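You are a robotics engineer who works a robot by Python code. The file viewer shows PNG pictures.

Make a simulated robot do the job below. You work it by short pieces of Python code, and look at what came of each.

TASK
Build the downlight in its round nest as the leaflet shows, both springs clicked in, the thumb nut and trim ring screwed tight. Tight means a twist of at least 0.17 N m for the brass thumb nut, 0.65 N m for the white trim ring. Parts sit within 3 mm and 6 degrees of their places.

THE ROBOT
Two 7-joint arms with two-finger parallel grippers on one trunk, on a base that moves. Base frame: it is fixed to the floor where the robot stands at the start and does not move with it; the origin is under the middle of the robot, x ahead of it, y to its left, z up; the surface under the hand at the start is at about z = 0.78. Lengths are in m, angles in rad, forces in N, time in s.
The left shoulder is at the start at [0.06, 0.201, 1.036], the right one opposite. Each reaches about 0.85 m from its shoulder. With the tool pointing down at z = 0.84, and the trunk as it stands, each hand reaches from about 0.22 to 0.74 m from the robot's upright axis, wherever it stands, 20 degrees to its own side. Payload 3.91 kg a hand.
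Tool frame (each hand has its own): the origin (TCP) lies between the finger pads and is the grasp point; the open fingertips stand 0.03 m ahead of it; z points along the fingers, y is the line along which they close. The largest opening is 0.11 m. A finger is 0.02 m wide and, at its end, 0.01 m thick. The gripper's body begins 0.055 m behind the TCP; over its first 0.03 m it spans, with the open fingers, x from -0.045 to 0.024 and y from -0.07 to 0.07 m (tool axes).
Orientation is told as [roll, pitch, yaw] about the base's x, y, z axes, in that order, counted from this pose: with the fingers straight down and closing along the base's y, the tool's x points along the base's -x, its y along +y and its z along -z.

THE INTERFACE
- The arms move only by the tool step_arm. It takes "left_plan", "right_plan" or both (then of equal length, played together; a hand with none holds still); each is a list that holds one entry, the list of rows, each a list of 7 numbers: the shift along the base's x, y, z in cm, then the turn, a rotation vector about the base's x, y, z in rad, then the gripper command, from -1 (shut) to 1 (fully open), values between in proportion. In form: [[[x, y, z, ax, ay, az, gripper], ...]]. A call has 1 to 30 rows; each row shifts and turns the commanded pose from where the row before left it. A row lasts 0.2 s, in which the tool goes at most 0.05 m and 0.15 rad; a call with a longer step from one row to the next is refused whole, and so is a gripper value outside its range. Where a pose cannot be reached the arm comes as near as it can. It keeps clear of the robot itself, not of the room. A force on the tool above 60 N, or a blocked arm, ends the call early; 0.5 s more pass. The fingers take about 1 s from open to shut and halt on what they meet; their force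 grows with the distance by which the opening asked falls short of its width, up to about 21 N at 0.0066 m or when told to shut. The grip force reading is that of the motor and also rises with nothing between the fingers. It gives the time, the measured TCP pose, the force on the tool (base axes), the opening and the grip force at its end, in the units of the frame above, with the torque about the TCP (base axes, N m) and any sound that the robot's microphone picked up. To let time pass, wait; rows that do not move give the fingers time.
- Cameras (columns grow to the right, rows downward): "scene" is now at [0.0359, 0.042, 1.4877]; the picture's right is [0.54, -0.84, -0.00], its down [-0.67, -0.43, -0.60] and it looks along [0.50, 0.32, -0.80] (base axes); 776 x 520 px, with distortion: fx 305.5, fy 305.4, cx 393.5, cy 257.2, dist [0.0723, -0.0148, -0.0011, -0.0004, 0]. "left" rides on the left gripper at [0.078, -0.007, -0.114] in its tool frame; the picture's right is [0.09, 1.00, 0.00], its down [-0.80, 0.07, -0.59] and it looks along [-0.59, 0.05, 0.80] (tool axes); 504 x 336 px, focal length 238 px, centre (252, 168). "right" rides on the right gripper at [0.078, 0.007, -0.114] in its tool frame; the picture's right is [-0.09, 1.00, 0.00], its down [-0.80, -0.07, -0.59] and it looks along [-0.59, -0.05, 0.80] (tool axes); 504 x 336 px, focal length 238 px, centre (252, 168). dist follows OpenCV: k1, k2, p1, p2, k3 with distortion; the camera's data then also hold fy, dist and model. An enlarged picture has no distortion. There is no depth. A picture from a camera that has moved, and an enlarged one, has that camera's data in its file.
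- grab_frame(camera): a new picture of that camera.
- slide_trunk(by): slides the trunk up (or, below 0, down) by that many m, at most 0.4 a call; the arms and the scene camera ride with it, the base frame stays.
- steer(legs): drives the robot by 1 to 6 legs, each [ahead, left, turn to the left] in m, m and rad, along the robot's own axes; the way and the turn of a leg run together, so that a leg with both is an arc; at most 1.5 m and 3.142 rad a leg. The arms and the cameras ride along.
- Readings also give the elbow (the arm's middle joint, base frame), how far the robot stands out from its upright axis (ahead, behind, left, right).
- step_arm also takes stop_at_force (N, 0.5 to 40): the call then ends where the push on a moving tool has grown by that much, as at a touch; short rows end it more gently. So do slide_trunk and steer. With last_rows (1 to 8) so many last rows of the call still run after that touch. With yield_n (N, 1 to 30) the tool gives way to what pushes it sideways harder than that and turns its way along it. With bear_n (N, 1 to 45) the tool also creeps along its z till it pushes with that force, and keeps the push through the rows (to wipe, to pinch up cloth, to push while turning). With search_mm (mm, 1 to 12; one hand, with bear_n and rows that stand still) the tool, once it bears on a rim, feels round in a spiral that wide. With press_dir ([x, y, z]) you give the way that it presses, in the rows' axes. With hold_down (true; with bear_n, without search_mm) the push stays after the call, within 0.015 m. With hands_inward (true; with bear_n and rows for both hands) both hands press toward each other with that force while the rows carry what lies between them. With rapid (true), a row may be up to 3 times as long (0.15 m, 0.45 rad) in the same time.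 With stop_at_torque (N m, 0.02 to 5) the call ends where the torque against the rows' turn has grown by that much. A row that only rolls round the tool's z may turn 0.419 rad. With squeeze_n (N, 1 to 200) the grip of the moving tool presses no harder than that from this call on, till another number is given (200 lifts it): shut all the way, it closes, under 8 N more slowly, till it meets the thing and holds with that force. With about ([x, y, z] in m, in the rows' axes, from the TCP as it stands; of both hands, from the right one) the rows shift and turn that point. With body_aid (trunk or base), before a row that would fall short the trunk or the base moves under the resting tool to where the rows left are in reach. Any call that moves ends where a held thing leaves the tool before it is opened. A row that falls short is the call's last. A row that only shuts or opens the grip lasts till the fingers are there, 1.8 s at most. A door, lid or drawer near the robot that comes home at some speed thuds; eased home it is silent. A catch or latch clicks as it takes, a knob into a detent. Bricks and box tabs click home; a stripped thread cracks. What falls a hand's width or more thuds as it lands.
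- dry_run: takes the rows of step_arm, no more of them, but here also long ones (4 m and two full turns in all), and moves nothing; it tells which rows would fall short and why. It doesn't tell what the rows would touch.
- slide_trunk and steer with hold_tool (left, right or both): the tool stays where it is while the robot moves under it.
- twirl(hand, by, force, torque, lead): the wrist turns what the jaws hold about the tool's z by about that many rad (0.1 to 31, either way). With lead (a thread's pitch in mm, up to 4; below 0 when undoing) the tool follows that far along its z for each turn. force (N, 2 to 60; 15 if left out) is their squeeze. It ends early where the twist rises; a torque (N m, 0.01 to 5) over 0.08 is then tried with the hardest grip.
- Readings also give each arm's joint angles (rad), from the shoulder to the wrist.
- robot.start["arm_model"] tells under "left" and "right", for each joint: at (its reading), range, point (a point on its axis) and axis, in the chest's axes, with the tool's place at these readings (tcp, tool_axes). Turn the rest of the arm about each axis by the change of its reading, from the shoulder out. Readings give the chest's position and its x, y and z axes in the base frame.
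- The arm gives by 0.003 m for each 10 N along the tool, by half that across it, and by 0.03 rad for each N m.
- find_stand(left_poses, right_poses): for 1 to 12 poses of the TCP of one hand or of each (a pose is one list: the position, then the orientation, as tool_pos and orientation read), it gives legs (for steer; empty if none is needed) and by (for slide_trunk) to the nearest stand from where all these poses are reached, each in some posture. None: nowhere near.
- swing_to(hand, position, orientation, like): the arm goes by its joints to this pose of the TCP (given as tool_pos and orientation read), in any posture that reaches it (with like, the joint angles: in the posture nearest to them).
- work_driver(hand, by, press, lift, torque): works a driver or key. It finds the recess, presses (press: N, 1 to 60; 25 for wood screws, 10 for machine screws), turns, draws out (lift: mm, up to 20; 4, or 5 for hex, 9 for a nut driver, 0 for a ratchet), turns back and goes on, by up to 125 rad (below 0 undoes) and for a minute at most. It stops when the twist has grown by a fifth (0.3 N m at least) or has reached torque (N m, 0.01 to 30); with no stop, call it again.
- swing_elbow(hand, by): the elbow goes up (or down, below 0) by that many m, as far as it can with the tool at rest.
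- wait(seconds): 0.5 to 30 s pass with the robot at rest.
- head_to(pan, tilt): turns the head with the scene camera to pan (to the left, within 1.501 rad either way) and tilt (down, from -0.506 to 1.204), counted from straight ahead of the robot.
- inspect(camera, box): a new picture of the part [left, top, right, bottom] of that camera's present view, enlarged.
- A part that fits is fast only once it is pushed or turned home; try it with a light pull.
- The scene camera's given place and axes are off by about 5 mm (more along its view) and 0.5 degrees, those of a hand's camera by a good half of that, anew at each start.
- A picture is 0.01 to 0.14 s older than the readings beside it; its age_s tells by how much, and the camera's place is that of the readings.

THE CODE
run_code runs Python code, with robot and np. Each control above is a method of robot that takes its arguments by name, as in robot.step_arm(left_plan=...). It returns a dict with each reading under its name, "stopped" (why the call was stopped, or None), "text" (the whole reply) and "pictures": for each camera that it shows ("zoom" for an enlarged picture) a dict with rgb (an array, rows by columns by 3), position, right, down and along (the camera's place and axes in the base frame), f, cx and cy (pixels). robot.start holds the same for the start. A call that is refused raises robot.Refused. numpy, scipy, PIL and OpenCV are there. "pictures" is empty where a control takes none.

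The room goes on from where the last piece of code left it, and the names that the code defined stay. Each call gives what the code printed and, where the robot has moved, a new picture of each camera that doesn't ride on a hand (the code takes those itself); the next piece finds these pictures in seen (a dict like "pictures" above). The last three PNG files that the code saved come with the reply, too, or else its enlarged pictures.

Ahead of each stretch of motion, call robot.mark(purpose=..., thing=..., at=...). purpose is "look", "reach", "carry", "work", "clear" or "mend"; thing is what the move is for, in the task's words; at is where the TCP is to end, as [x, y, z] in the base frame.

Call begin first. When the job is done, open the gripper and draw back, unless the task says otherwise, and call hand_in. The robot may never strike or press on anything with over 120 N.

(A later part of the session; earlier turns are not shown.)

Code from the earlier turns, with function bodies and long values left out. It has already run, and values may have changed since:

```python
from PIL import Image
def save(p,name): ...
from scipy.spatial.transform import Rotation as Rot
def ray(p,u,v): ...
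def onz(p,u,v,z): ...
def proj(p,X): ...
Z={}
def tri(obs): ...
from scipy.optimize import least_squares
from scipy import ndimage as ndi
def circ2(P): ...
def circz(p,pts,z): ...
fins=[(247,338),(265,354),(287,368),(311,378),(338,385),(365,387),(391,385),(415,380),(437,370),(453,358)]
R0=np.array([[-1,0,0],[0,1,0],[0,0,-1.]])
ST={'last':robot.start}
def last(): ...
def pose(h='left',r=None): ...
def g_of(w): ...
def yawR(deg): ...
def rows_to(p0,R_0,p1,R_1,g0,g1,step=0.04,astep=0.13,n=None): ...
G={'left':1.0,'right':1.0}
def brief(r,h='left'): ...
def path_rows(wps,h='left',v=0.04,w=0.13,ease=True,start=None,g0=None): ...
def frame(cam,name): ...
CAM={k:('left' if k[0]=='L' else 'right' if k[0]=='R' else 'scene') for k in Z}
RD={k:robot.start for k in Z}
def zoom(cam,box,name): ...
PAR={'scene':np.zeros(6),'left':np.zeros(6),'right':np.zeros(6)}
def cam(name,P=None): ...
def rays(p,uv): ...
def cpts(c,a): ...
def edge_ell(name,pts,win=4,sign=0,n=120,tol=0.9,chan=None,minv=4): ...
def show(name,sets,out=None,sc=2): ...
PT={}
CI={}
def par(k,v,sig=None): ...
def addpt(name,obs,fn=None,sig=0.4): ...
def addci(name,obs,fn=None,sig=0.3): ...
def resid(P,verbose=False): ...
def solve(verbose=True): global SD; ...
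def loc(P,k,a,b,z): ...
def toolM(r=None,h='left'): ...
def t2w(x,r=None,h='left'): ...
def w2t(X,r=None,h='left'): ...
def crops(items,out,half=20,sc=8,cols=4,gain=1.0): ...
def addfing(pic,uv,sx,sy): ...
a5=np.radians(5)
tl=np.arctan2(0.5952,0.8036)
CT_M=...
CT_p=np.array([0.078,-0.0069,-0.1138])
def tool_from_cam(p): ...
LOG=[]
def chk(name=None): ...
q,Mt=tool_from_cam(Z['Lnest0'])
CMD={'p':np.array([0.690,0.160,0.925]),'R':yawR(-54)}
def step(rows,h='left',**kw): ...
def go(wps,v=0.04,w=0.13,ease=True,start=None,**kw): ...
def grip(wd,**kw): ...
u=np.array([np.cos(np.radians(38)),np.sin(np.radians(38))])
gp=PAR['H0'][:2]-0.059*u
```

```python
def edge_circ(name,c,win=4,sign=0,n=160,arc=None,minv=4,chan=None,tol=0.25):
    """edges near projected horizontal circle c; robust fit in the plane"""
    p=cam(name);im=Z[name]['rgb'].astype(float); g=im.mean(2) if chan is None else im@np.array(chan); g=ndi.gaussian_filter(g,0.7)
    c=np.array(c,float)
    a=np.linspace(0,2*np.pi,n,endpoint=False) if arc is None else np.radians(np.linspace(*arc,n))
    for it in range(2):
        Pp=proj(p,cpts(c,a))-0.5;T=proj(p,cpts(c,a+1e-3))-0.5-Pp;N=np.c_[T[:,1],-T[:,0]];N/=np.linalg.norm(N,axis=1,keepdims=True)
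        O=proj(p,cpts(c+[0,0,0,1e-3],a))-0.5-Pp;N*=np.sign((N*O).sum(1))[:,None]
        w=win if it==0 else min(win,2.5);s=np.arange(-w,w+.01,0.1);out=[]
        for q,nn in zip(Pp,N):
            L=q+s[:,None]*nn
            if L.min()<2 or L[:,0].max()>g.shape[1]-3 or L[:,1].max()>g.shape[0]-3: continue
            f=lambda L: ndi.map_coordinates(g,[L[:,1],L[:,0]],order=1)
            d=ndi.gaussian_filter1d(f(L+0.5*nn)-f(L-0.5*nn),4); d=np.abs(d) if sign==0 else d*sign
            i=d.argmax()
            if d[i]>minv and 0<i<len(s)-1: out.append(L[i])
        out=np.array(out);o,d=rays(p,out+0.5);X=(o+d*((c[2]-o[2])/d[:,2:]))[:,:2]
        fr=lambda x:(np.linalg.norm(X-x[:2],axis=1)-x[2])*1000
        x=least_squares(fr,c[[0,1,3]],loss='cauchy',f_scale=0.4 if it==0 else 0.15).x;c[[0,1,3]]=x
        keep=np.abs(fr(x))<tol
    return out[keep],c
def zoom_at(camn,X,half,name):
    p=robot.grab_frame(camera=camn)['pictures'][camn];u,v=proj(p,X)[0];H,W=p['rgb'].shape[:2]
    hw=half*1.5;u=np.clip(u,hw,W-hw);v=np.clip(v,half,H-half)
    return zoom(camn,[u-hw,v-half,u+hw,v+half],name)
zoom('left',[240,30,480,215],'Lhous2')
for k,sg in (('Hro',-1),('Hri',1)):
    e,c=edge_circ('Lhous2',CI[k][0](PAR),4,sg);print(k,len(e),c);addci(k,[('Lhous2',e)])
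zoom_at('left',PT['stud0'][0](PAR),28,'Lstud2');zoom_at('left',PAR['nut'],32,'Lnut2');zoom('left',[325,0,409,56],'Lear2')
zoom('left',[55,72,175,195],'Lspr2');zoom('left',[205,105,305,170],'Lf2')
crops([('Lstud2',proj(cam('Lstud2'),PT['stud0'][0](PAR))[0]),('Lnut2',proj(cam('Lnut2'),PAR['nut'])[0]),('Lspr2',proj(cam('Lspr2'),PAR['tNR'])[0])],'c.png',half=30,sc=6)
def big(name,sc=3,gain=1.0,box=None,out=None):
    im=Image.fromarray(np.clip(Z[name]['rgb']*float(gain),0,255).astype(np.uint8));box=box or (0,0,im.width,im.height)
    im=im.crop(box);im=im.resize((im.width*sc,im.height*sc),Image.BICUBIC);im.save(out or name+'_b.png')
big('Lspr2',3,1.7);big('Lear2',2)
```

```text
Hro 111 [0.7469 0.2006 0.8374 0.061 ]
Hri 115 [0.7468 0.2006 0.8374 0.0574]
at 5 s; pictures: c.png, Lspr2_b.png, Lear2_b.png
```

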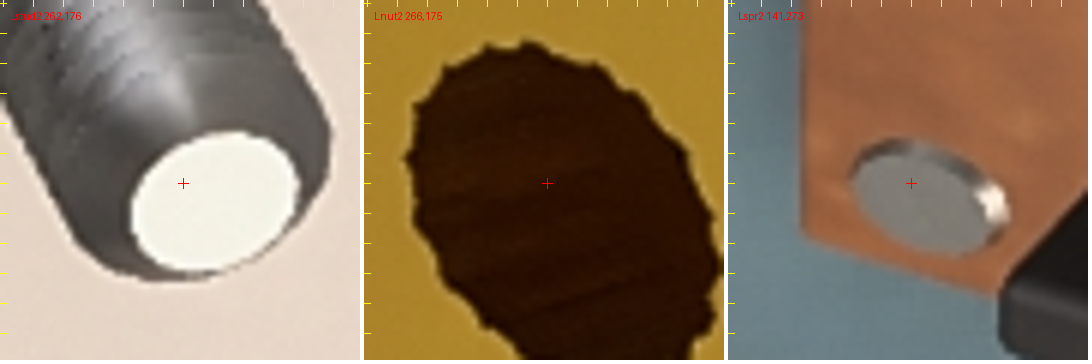

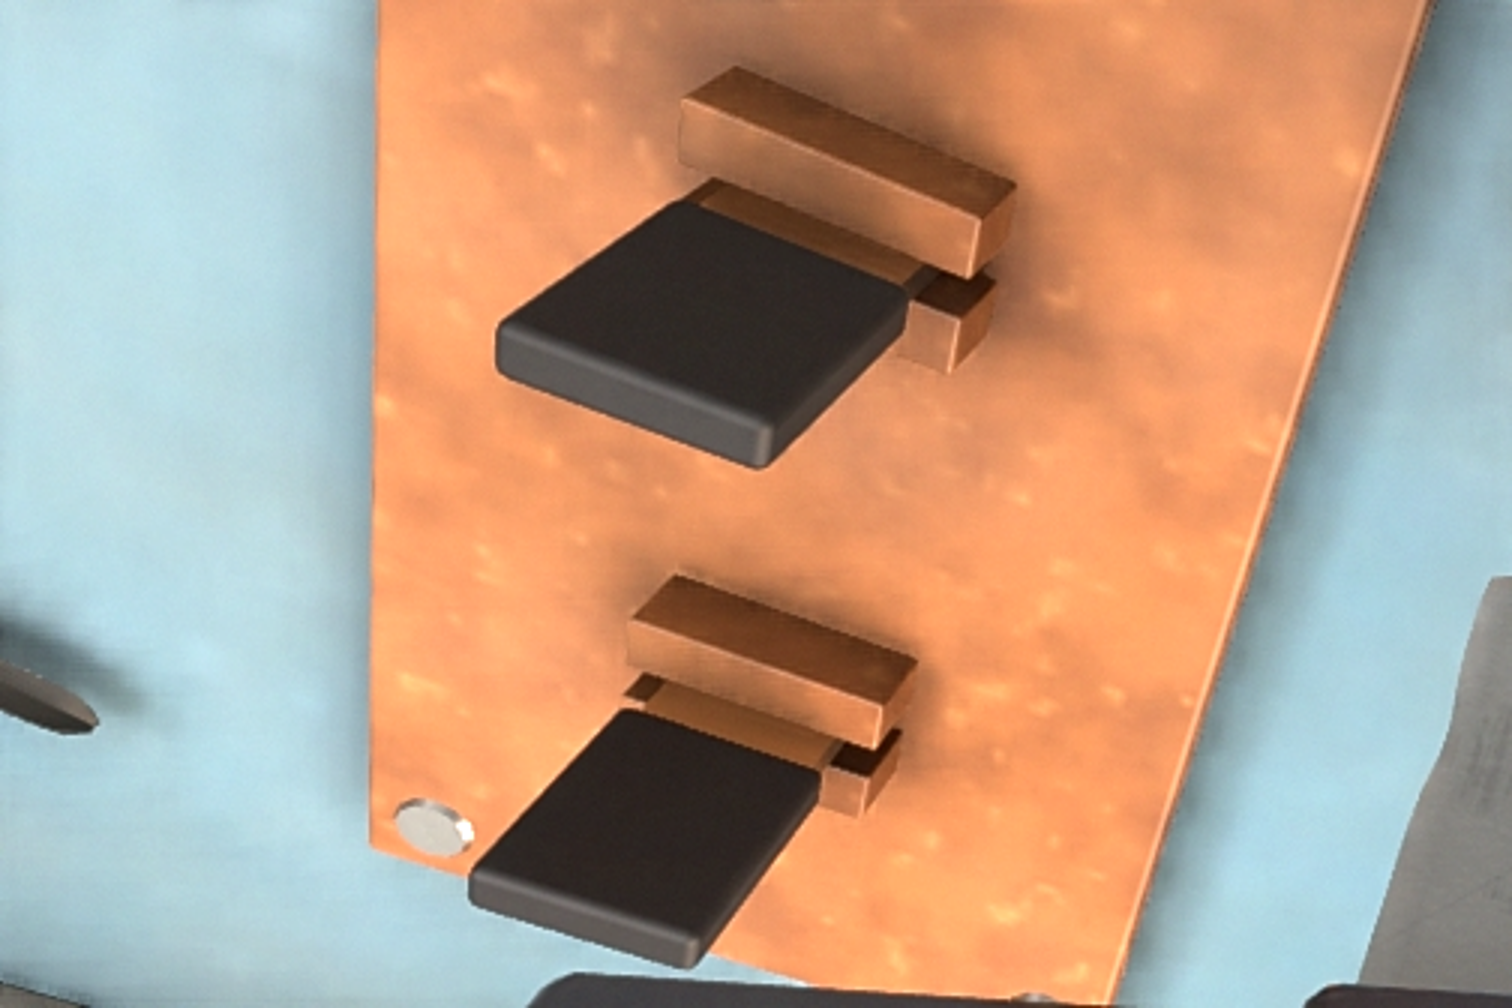

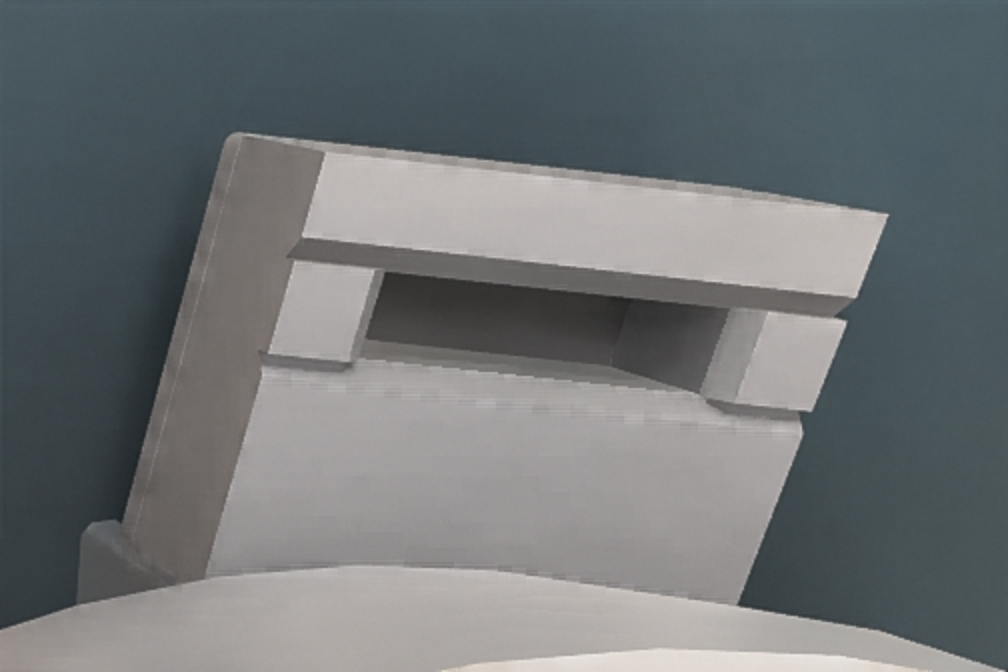

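```python
def blob(name,uv,thr,dark=True):
    g=Z[name]['rgb'].astype(float).mean(2);m=(g<thr) if dark else (g>thr);lab,_=ndi.label(m);k=lab[int(uv[1]),int(uv[0])];ys,xs=np.nonzero(ndi.binary_fill_holes(lab==k));return (xs.mean(),ys.mean()),len(xs)
nb=blob('Lnut2',(266,175),60);print(nb)
addpt('stud0',[('Lstud2',(267.5,179))],sig=0.2);addpt('nut',[('Lnut2',nb[0])],sig=0.25);addpt('tNR',[('Lspr2',(143.4,276.7))])
par('ear',[0.0128,0.074,0.804])
addpt('earLN',[('Lear1',(175,57)),('hous0',(199,291)),('Lear2',(162.2,75.8))],lambda P:loc(P,'H0',-P['ear'][0],P['ear'][1],P['ear'][2]),0.3)
addpt('earLF',[('Lear1',(364,68)),('hous0',(188,248)),('Lear2',(443.8,106.8))],lambda P:loc(P,'H0',P['ear'][0],P['ear'][1],P['ear'][2]),0.3)
addpt('sp1',[('Lspr1',(247,110)),('Lspr2',(210.7,132.7))]);addpt('sp2',[('Lspr1',(208,296)),('Lspr2',(194.2,306.3))])
for k in [k for k in PT if k.startswith('f_')]: del PT[k]
def addfing(pic,uv,sx,sy):
    r=RD[pic];w=r['left_gripper_width'];k='shot_left_%.2f'%r['t'];o=np.array(Z[pic]['position']);q,Mt=tool_from_cam(Z[pic])
    def fn(P):
        X=q+Mt@np.array([sx*P['fing'][0],sy*(w/2+P['fing'][1]),P['fing'][2]])
        if k in P: X=o+P[k][:3]+Rot.from_rotvec(P[k][3:]).apply(X-o)
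        return X
    addpt('f_%s_%d_%d'%(pic,sx,sy),[(pic,uv)],fn,0.3)
addfing('LfA1',(276,38.3),1,-1);addfing('LfB1',(151.8,41.3),1,1);addfing('LfB1',(132.3,139),-1,1)
addfing('Lnest0',(105.5,254.7),1,-1);addfing('Lnest0',(113.7,319),-1,-1);addfing('Lrings0',(227,217.6),1,1);addfing('Lrings0',(213.5,258.5),-1,1)
solve();print(PAR['fing'],PAR['N'],PAR['H0'],np.degrees(PAR['H0'][2]),PAR['ear'],PAR['Hd'])
for k in PAR:
    if k.startswith('shot'): print(k,PAR[k]*1000)
def toloc(k,X):
    x,y,t=PAR[k];d=np.array(X)[:2]-[x,y];return np.array([d[0]*np.cos(t)+d[1]*np.sin(t),-d[0]*np.sin(t)+d[1]*np.cos(t),X[2]])
for uv,dz in [((385,270),-.001),((357,362),-.001),((729,308),-.001),((701,390),-.001),((289,257),-.001),((835,316),-.001),((260,351),-.001),((302,238),0),((857,297),0),((262,368),0),((802,432),0),((375,268),0),((768,312),0)]:
    print(uv,toloc('H0',onz(cam('Lear2'),uv[0]/2,uv[1]/2,PAR['ear'][2]+dz)))
```

```text
((np.float64(268.82838589981446), np.float64(180.32189239332095)), 2156)
sFL [0.4259 0.3478 0.7889] [('nest0', 0.26), ('Lnest0', 0.41), ('Rnest0', 0.26)]
pFL [0.3854 0.3193 0.8063] [('nest0', 0.03), ('Lnest0', 0.64), ('Rnest0', 0.58)]
sFR [0.4766 0.1904 0.7889] [('nest0', 0.27), ('Lnest0', 0.29), ('Rnest0', 0.32)]
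pFR [0.4271 0.19   0.8063] [('nest0', 0.3), ('Lnest0', 0.24), ('Rnest0', 0.19)]
sNL [0.3023 0.308  0.7889] [('nest0', 0.28), ('Lnest0', 0.29)]
pNL [0.3518 0.3084 0.8063] [('nest0', 0.15), ('Lnest0', 0.19), ('Rnest0', 0.31)]
sNR [0.353  0.1506 0.7889] [('nest0', 0.15), ('Lnest0', 0.01), ('Rnest0', 0.27)]
pNR [0.3934 0.1792 0.8063] [('nest0', 0.23), ('Lnest0', 0.06), ('Rnest0', 0.32)]
nut [0.6029 0.1536 0.7973] [('tray0', 0.06), ('Ltray0', 0.15), ('Rtray0', 0.15), ('Ltray1', 0.15), ('Lnut2', 0.08)]
tFL [0.5934 0.3077 0.7873] [('tray0', 0.1), ('Ltray0', 0.05), ('Rtray0', 0.07)]
tNL [0.5314 0.2873 0.7868] [('tray0', 0.02), ('Ltray0', 0.15), ('Rtray0', 0.17)]
tNR [0.6184 0.0163 0.7871] [('Rtray0', 0.08), ('Lspr1', 0.18), ('Lspr2', 0.26)]
stud0 [0.746  0.2002 0.8166] [('Lstud1', 0.07), ('hous0', 0.16), ('Lstud2', 0.05)]
earLN [0.6903 0.2504 0.8029] [('Lear1', 0.05), ('hous0', 0.21), ('Lear2', 0.02)]
earLF [0.711  0.2664 0.8029] [('Lear1', 0.05), ('hous0', 0.31), ('Lear2', 0.12)]
sp1 [0.6215 0.1152 0.8269] [('Lspr1', 0.02), ('Lspr2', 0.02)]
sp2 [0.638  0.0622 0.8257] [('Lspr1', 0.11), ('Lspr2', 0.11)]
f_LfA1_1_-1 [0.6628 0.1537 0.8933] [('LfA1', 0.01)]
f_LfB1_1_1 [0.701  0.1814 0.8935] [('LfB1', 0.12)]
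f_LfB1_-1_1 [0.7127 0.1653 0.8936] [('LfB1', 0.59)]
f_Lnest0_1_-1 [0.3321 0.2304 1.0158] [('Lnest0', 0.06)]
f_Lnest0_-1_-1 [0.352  0.2304 1.0158] [('Lnest0', 0.05)]
f_Lrings0_1_1 [0.332  0.3422 1.0156] [('Lrings0', 0.03)]
f_Lrings0_-1_1 [0.352  0.3422 1.0156] [('Lrings0', 0.53)]
Hro [0.746  0.2002 0.8366 0.0608] [('hous0', 0.11), ('Lhous1', 0.1), ('Lhous2', 0.07)]
Hri [0.746  0.2002 0.8366 0.0572] [('hous0', 0.12), ('Lhous1', 0.12), ('Lhous2', 0.06)]
Hpad [0.746  0.2002 0.8043 0.0307] [('hous0', 0.57), ('Lhous1', 0.3)]
To [0.3429 0.4477 0.7935 0.0725] [('rings0', 0.4), ('Lrings0', 0.18)]
Ti [0.3429 0.4477 0.7935 0.0552] [('rings0', 0.24)]
Ro [0.515  0.4052 0.7998 0.0543] [('rings0', 1.47), ('Lrings0', 0.52)]
Ri [0.515  0.4052 0.7864 0.0313] [('rings0', 0.45), ('Lrings0', 0.24)]
Do [0.4723 0.5515 0.7996 0.0603] [('diff1', 0.06), ('Lrings0', 0.29)]
Di [0.4723 0.5515 0.7996 0.0547] [('diff1', 0.06)]
Bo [0.5748 0.2566 0.8015 0.0289] [('tray0', 0.12), ('Ltray0', 0.14)]
cost 65.68479143560195
scene [ 0.2637  3.8906  2.2186 -0.2001 -4.4379 -2.4609] sd [1.6 1.6 1.7 1.9 1.9 1.9]
left [-0.8303 -1.2769  0.7587  0.2564 -4.4362  0.2794] sd [0.3 0.4 1.1 1.7 1.9 1.6]
right [-0.0181 -1.2648  2.4051  1.1181 -3.1171 -1.3847] sd [1.3 1.5 1.5 2.6 2.7 2.3]
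[0.01   0.0009 0.0299] [0.3894 0.2492 0.3115] [0.746  0.2002 0.6614] 37.8968352355921 [0.0131 0.0738 0.8029] [0.8366 0.0608 0.0572 0.8043 0.0307 0.8166]
shot_right_0.00 [-0.0116  0.0005 -0.0372 -0.2751  0.1244 -0.0564]
shot_left_3.30 [ 0.1707  0.036   0.052  -0.1304 -0.0141  0.6966]
shot_scene_0.00 [-0.0037 -0.0097 -0.0109  0.217  -0.1409  0.084 ]
shot_left_0.00 [ 0.0985 -0.0207  0.1208 -0.3454 -0.4558  0.2141]
shot_scene_3.30 [-0.0149 -0.0053 -0.0158 -0.1717  0.1767  0.0478]
shot_left_5.00 [-0.2453 -0.0008 -0.1084  0.3862  0.2001 -1.1072]
(385, 270) [-0.0085  0.0696  0.8019]
(357, 362) [-0.0085  0.0659  0.8019]
(729, 308) [0.0078 0.0696 0.8019]
(701, 390) [0.0079 0.0663 0.8019]
(289, 257) [-0.013   0.0697  0.8019]
(835, 316) [0.0128 0.0697 0.8019]
(260, 351) [-0.0131  0.066   0.8019]
(302, 238) [-0.013   0.0706  0.8029]
(857, 297) [0.0129 0.0706 0.8029]
(262, 368) [-0.0131  0.0654  0.8029]
(802, 432) [0.0128 0.0651 0.8029]
(375, 268) [-0.0093  0.0697  0.8029]
(768, 312) [0.0092 0.0697 0.8029]
at 5 s; pictures: none, as the robot has not moved
```

```python
r=grip(0)
if 0.0003<r['left_gripper_width']<0.008:
    q,Rq=chk()
    tn=PAR['N'][2];un=np.array([np.cos(tn),np.sin(tn)])
    dy=PAR['N'][2]-PAR['H0'][2]
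    yw=np.degrees(Rq.as_euler('xyz')[2]+dy)
    np_=PAR['N'][:2]-0.059*un
    robot.mark(purpose='carry',thing='downlight housing',at=[*map(float,np_),0.848])
    r=go([((q[0]-0.004,q[1],0.865),None,None),((q[0]-0.03,q[1]+0.008,0.888),None,None),((np_[0]+0.02,np_[1]-0.003,0.888),yawR(yw),None),((*np_,0.874),None,None)],v=0.03)
    chk('L3')
```

```text
t 5.7 pos [0.7017, 0.1637, 0.8434] ori [  0.1  -0.1 -52. ] F [-0.6, -0.9, 3.1] M [0.23, -0.27, -0.05] w 0.0038 gf 21.3 stopped: None
   > left joints allow a turn about the tool's z of: [2.269, -3.84]
cam-tool [0.7022 0.1637 0.8444] [  0.07  -0.09 -51.9 ] | read-cam [-0.5 -0.  -1. ] [-0.01  0.03 -0.07] | cmd-cam [-2.7  0.4 -2.4] [-0.07  0.09 -0.1 ]
t 9.8 pos [0.3333, 0.2311, 0.8727] ori [ -0.3  -0.1 -71.8] F [-0.4, 0.5, -1.0] M [-0.01, 0.08, 0.01] w 0.0037 gf 20.9 stopped: None
   > left joints allow a turn about the tool's z of: [2.618, -5.236]
cam-tool [0.3323 0.2323 0.8725] [ -0.15  -0.1  -71.77] | read-cam [ 1.  -1.2  0.2] [-0.19 -0.02 -0.02] | cmd-cam [ 0.9 -1.2  1.5] [ 0.15  0.1  -0.18]
at 10 s; pictures: scene, L3.png
```

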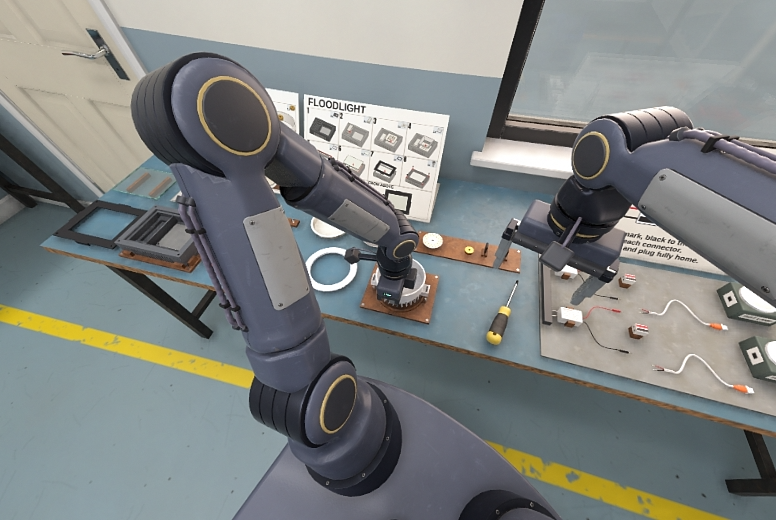

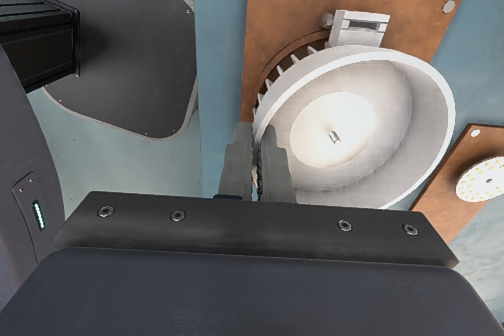

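```python
zoom('left',[235,30,475,215],'Lhous3');zoom('left',[305,0,410,60],'Lear3');zoom('left',[292,110,376,166],'Lstud3')
zoom('left',[420,0,504,56],'Lscr3');zoom('left',[400,115,504,210],'Lled3')
zoom('scene',[345,245,460,330],'nest3');zoom('right',[335,0,504,112],'Rnest3')
def sheet(names,out,cols=2,sc=1):
    ims=[Image.fromarray(Z[n]['rgb']) for n in names];W=max(i.width for i in ims)*sc;H=max(i.height for i in ims)*sc
    s=Image.new('RGB',(W*min(cols,len(ims)),H*((len(ims)+cols-1)//cols)))
    for i,im in enumerate(ims): s.paste(im.resize((im.width*sc,im.height*sc),Image.BICUBIC),((i%cols)*W,(i//cols)*H))
    s.save(out)
sheet(['Lhous3','Lear3','Lstud3','Lscr3','Lled3'],'s.png',3)
```

```text
at 10 s; pictures: nest3.png, Rnest3.png, s.png
```

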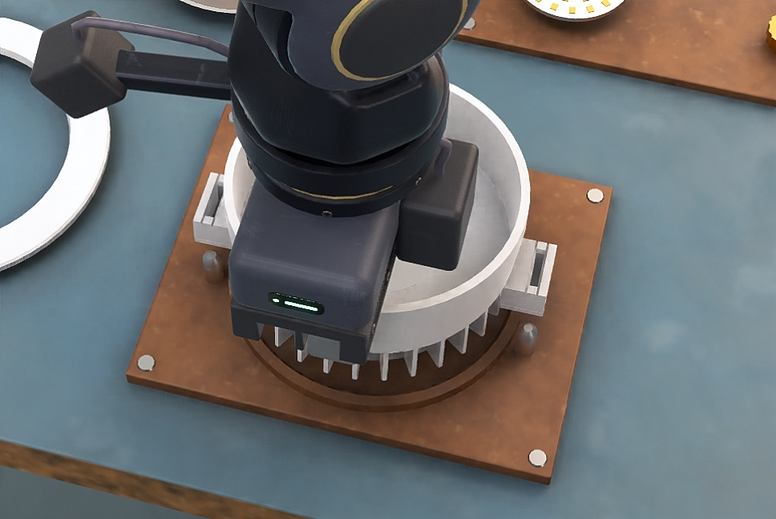

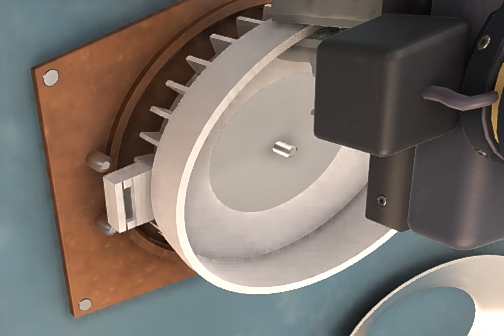

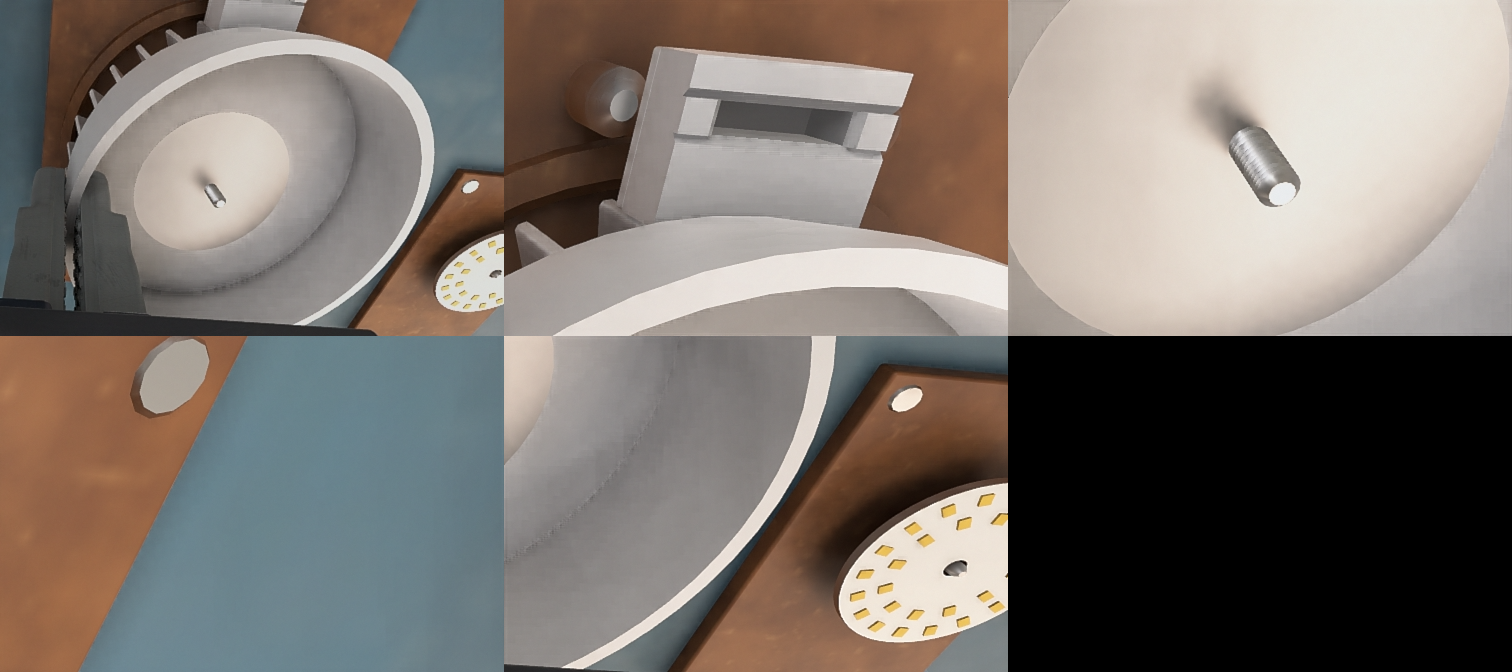

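```python
addpt('sFL',[('Lscr3',(173.5,39.5))],sig=0.25);addpt('pNL',[('Lear3',(119,105))],sig=0.3);addpt('tNL',[('Lled3',(403,63))],sig=0.3)
addpt('sFR',[('nest3',(595,195.5)),('Rnest3',(85,304))]);addpt('sNL',[('nest3',(146,362))]);addpt('sNR',[('nest3',(537,457)),('Rnest3',(51,77))])
e,c=edge_circ('Lled3',PAR['B0'],6,-1);print(c,len(e));addci('Bo',[('Lled3',e)])
solve(False);print(PAR['N'],PAR['Ns'],PAR['Np'],PAR['B0'])
for k in PAR:
    if k.startswith('shot'): print(k,PAR[k]*1000)
def fit6(x0,pts,circs,sig=None):
    """x=[x,y,z,rx,ry,yaw]; pts: (pic,uv,local); circs: (pic,uvs,zlocal,r)"""
    x0=np.array(x0,float);C={o[0]:cam(o[0]) for o in pts+circs}
    def f(x,vb=False):
        M=(Rot.from_rotvec([x[3],x[4],0])*Rot.from_rotvec([0,0,x[5]])).as_matrix();out=[]
        for p,uv,l in pts:
            o,d=rays(C[p],np.array(uv)+.5);v=x[:3]+M@np.array(l)-o;out.append((v-d[0]*(v@d[0]))*1000/0.25)
            if vb: print(p,np.linalg.norm(out[-1])*.25)
        for p,uv,zl,rr in circs:
            o,d=rays(C[p],np.array(uv)+.5);o=(o-x[:3])@M;d=d@M;X=o+d*((zl-o[2])/d[:,2:]);e=(np.linalg.norm(X[:,:2],axis=1)-rr)*1000
            out.append(e/0.2*np.sqrt(min(1,10/len(e))))
            if vb: print(p,len(e),e.mean().round(2),e.std().round(2))
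        out.append((x-x0)/(np.array(sig) if sig is not None else np.array([.02,.02,.02,.2,.2,.2])))
        return np.concatenate(out)
    x=least_squares(f,x0,loss='soft_l1',x_scale=0.001).x;f(x,True);print('pose',x[:3],np.degrees(x[3:]).round(2));return x
hd=PAR['Hd'];ea=PAR['ear']
e1=edge_ell('Lhous3',[(308,39),(435,150),(375,272),(318,320),(100,160),(200,65),(400,75)],5,-1)
e2=edge_ell('Lhous3',[(308,54),(421,152),(368,268),(305,322),(110,166),(205,77),(390,85)],5,1)
e3=edge_ell('Rnest3',[(177,215),(260,294),(390,237),(290,30),(205,120),(195,265)],4,-1)
HP=lambda:None
earL=[(-ea[0],ea[1],ea[2]-hd[0]),(ea[0],ea[1],ea[2]-hd[0])];stud=(0,0,hd[5]-hd[0])
x=fit6([0.389,0.25,0.865,0,0,0.31],[('Lear3',(193,54),earL[0]),('Lear3',(409,73),earL[1]),('Lstud3',(274.5,192.5),stud),('Rnest3',(293,152),stud)],[('Lhous3',e1,0,hd[1]),('Lhous3',e2,0,hd[2]),('Rnest3',e3,0,hd[1])])
show('Lhous3',[e1,e2])
```

```text
[0.575  0.2578 0.8015 0.029 ] 101
cost 70.84229764615068
scene [-0.4526  3.6286  2.4219 -0.2976 -3.7907 -1.6605] sd [1.5 1.6 1.5 1.8 1.8 1.6]
left [-0.6765 -1.3583  1.2378  0.0337 -5.3912  1.17  ] sd [0.3 0.4 1.  1.6 1.6 1.4]
right [-0.3428 -1.7274  2.3695  1.7625 -4.5164 -1.0217] sd [1.3 1.4 1.4 2.6 2.6 2.2]
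[0.3896 0.2495 0.3104] [0.0648 0.0827 0.7886] [0.0177 0.0679 0.8059] [0.5752 0.2567 0.8009 0.029 ]
shot_right_0.00 [ 0.1576  0.3015  0.0696  1.006  -0.5877 -0.0201]
shot_left_3.30 [ 0.1733  0.1098  0.0756  0.0049 -0.0387  0.7641]
shot_scene_0.00 [ 0.0059 -0.0101 -0.0405  0.1758 -0.0111 -0.1918]
shot_left_0.00 [ 0.0422  0.125   0.1678  0.1591 -0.3564  0.4506]
shot_scene_3.30 [-0.0112 -0.022  -0.0253 -0.3112  0.1871 -0.035 ]
shot_left_5.00 [-0.2387  0.0466 -0.1027  0.479   0.1637 -1.0733]
shot_left_9.80 [ 0.0584 -0.2794 -0.0684 -0.5118  0.1761 -0.4797]
shot_right_9.80 [-0.1792 -0.3103 -0.114  -1.469   0.793  -0.1174]
shot_scene_9.80 [-0.0155  0.0241  0.0398  0.1772 -0.1376  0.3329]
Lear3 0.16653327016022137
Lear3 0.1185846053209452
Lstud3 0.2714078934271829
Rnest3 0.293821987819852
Lhous3 61 -0.34 1.0
Lhous3 85 0.07 0.25
Rnest3 68 0.11 0.26
pose [0.3886 0.2507 0.8617] [-1.45  3.4  18.83]
at 10 s; pictures: Lhous3_o.png
```

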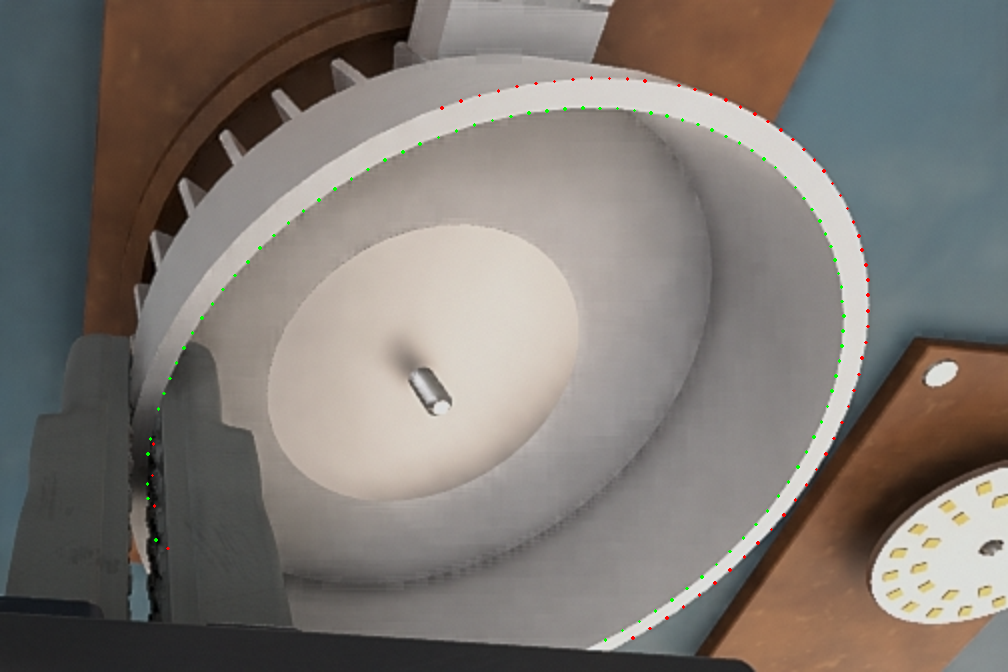

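```python
def cur():
    p=robot.grab_frame(camera='left')['pictures']['left'];q,Mt=tool_from_cam(p);return q,Rot.from_matrix(Mt@R0)
def Rof(x): return Rot.from_rotvec([x[3],x[4],0])*Rot.from_rotvec([0,0,x[5]])
def place_pose(x,tgt,Rt,start):
    q,Rq=start;dR=Rt*Rof(x).inv();return np.array(tgt)+dR.apply(q-x[:3]),dR*Rq
s0=cur();N=PAR['N']
pa,Ra=place_pose(x,[N[0],N[1],0.858],Rot.from_rotvec([0,0,N[2]]),s0)
pb=pa+[0,0,-0.017];print(pa,Ra.as_euler('xyz',degrees=True))
robot.mark(purpose='carry',thing='downlight housing',at=[*map(float,pb)])
r=go([(pa,Ra,None),(pb,None,None)],v=0.003,w=0.03,start=s0,stop_at_force=5)
chk('L4')
zoom('scene',[345,245,460,330],'nest4');zoom('right',[335,0,504,112],'Rnest4')
```

```text
[0.3325 0.2319 0.865 ] [  3.5366   0.2156 -72.8144]
t 12.6 pos [0.3318, 0.2304, 0.8508] ori [  3.6   0.2 -72.8] F [1.2, 0.7, -1.5] M [0.0, 0.03, 0.02] w 0.0037 gf 20.9 stopped: stopped in row 10 (left hand): the force on the tool changed by as much as was asked; the commanded pose now lies on the row's line, as far along as the tool got
   > left joints allow a turn about the tool's z of: [2.618, -5.411]
   > stopped in row 10 (left hand): the force on the tool changed by as much as was asked; the commanded pose now lies on the row's line, as far along as the tool got
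cam-tool [0.3317 0.2319 0.8504] [  3.51   0.28 -72.66] | read-cam [ 0.1 -1.5  0.4] [ 0.04 -0.11 -0.17] | cmd-cam [ 0.7  0.  -2.4] [ 0.02 -0.06 -0.16]
at 13 s; pictures: scene, L4.png, nest4.png, Rnest4.png
```

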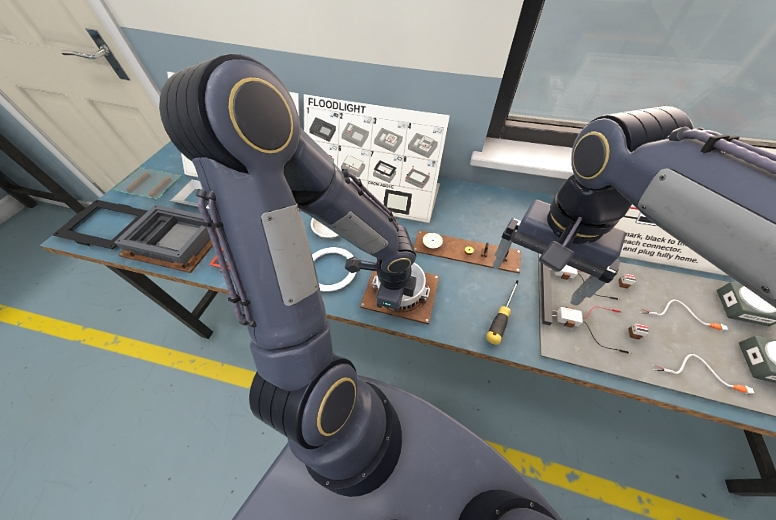

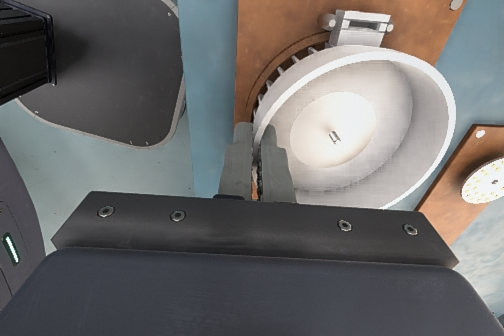

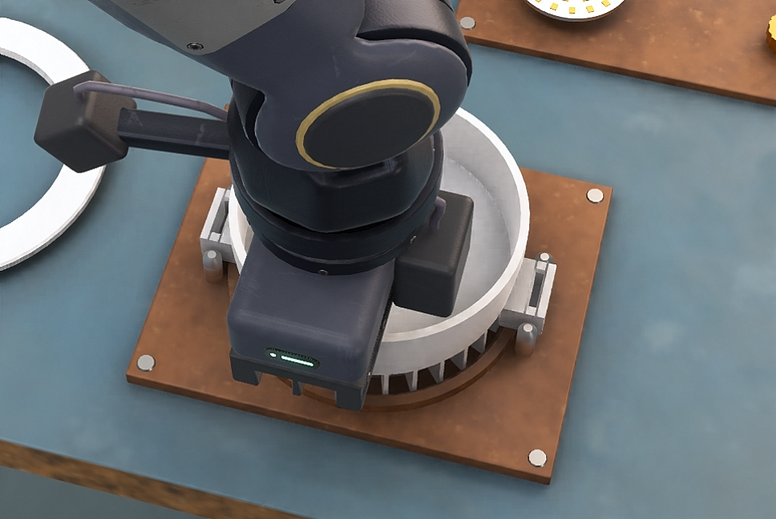

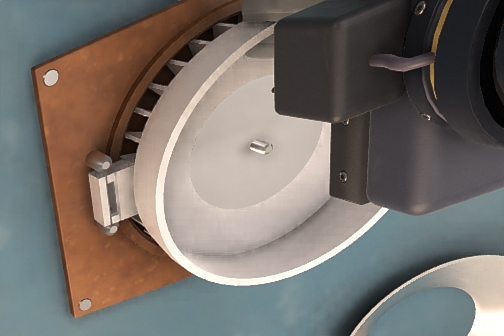

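```python
q,Rq=cur();B=PAR['B0'];YW=np.degrees(PAR['N'][2])-90
robot.mark(purpose='clear',thing='downlight housing',at=[float(q[0]),float(q[1]),0.892])
grip(0.024)
robot.mark(purpose='reach',thing='LED board',at=[float(B[0]),float(B[1]),0.826])
r=go([((q[0]+0.001,q[1],0.885),None,0.026),((q[0]+0.04,q[1]+0.004,0.897),yawR(YW),0.04),((B[0]-0.06,B[1]-0.003,0.893),None,0.075),((B[0]-0.008,B[1],0.865),None,None),((B[0],B[1],0.84),None,None)],v=0.03)
chk('L5')
zoom('scene',[345,245,460,330],'nest5');zoom('right',[335,0,504,112],'Rnest5')
```

```text
t 13.5 pos [0.3315, 0.2302, 0.8505] ori [  3.4   0.2 -72.7] F [0.3, 0.0, 0.3] M [0.06, 0.01, 0.0] w 0.0245 gf 0.0 stopped: None
   > left joints allow a turn about the tool's z of: [2.618, -5.411]
t 16.7 pos [0.5763, 0.2546, 0.8415] ori [ -0.1   0.1 -72.4] F [0.5, 0.1, 0.2] M [0.0, 0.0, -0.03] w 0.0752 gf 0.0 stopped: None
   > left joints allow a turn about the tool's z of: [2.269, -4.712]
cam-tool [0.5758 0.2557 0.8404] [ -0.08   0.09 -72.41] | read-cam [ 0.5 -1.1  1.1] [-0.03 -0.03  0.05] | cmd-cam [-0.6  0.9 -0.4] [ 0.08 -0.09  0.19]
at 17 s; pictures: scene, L5.png, nest5.png, Rnest5.png
```

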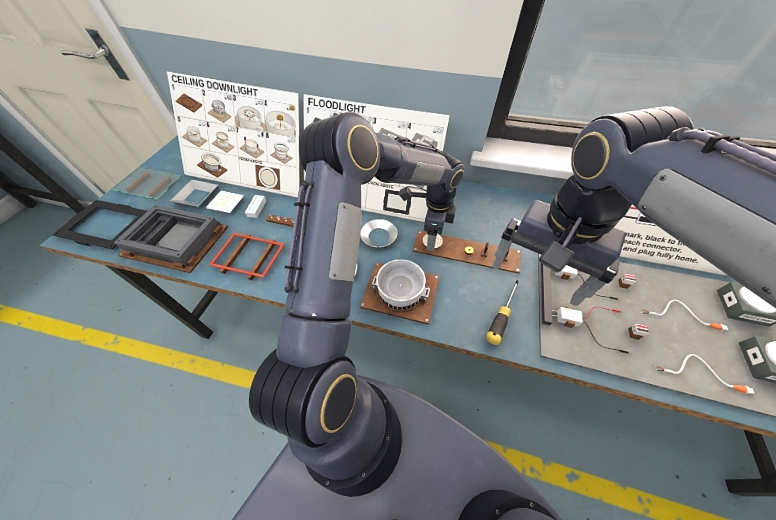

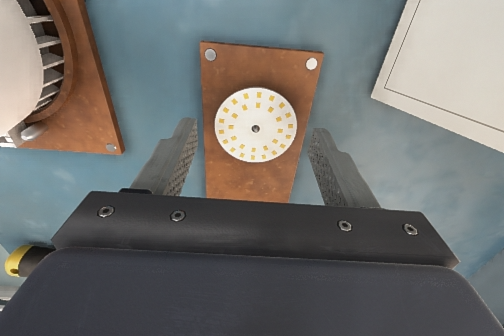

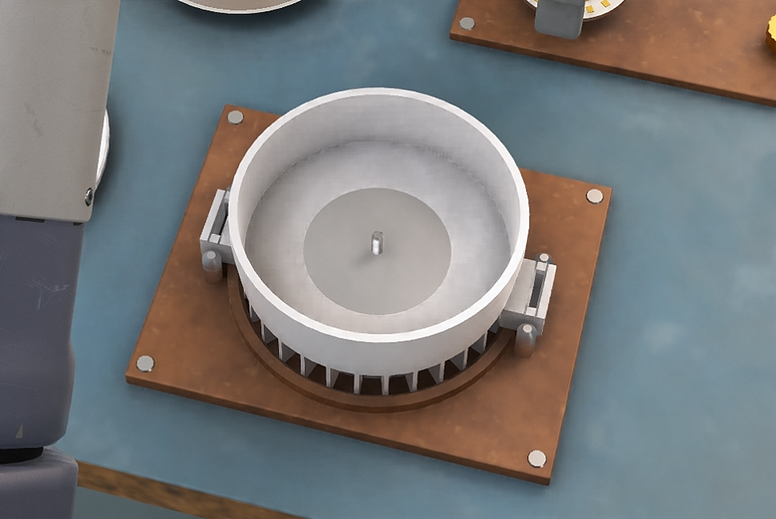

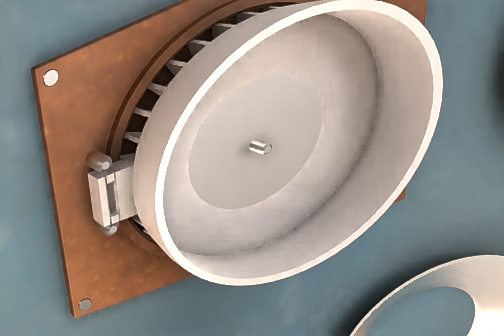

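```python
zoom('left',[170,35,350,175],'Lled5');zoom('left',[0,0,160,165],'Lnest5');zoom('scene',[348,213,412,256],'refl5');zoom('right',[425,75,504,150],'Rrefl5')
sheet(['Lled5','Lnest5'],'s.png',2,sc=2)
addpt('sFR',[('nest5',(594.5,195.5)),('Rnest5',(85,304))]);addpt('sNL',[('nest5',(145,363))]);addpt('sNR',[('nest5',(536.5,458)),('Rnest5',(51.5,77))]);addpt('sFL',[('nest5',(235,117))])
par('H1',[*PAR['N']]);par('H1z',[0.8434])
addci('H1ro',[],lambda P:[*P['H1'][:2],P['H1z'][0],P['Hd'][1]]);addci('H1ri',[],lambda P:[*P['H1'][:2],P['H1z'][0],P['Hd'][2]])
addci('H1pad',[],lambda P:[*P['H1'][:2],P['H1z'][0]+P['Hd'][3]-P['Hd'][0],P['Hd'][4]])
for n in ('nest5','Rnest5'):
    for k,sg in (('H1ro',-1),('H1ri',1),('H1pad',1)):
        e,c=edge_circ(n,CI[k][0](PAR),4,sg,minv=2);print(n,k,len(e),c);addci(k,[(n,e)])
fl=[(290,170),(330,148),(380,140),(430,147),(470,170),(500,210),(255,215),(246,245)]
for z in (0.806,0.809,0.812):print(z,circz(cam('nest5'),fl,z))
```

```text
nest5 H1ro 152 [0.389  0.2492 0.8434 0.0609]
nest5 H1ri 160 [0.389  0.2492 0.8434 0.0573]
nest5 H1pad 160 [0.3893 0.2494 0.8111 0.031 ]
Rnest5 H1ro 141 [0.3901 0.2511 0.8434 0.0611]
Rnest5 H1ri 160 [0.3901 0.2511 0.8434 0.0574]
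Rnest5 H1pad 112 [0.3901 0.2513 0.8111 0.0311]
0.806 [0.3931 0.2505 0.0559 0.0005]
0.809 [0.3916 0.2495 0.0556 0.0005]
0.812 [0.39   0.2486 0.0554 0.0005]
at 17 s; pictures: Lnest5.png, refl5.png, Rrefl5.png
```

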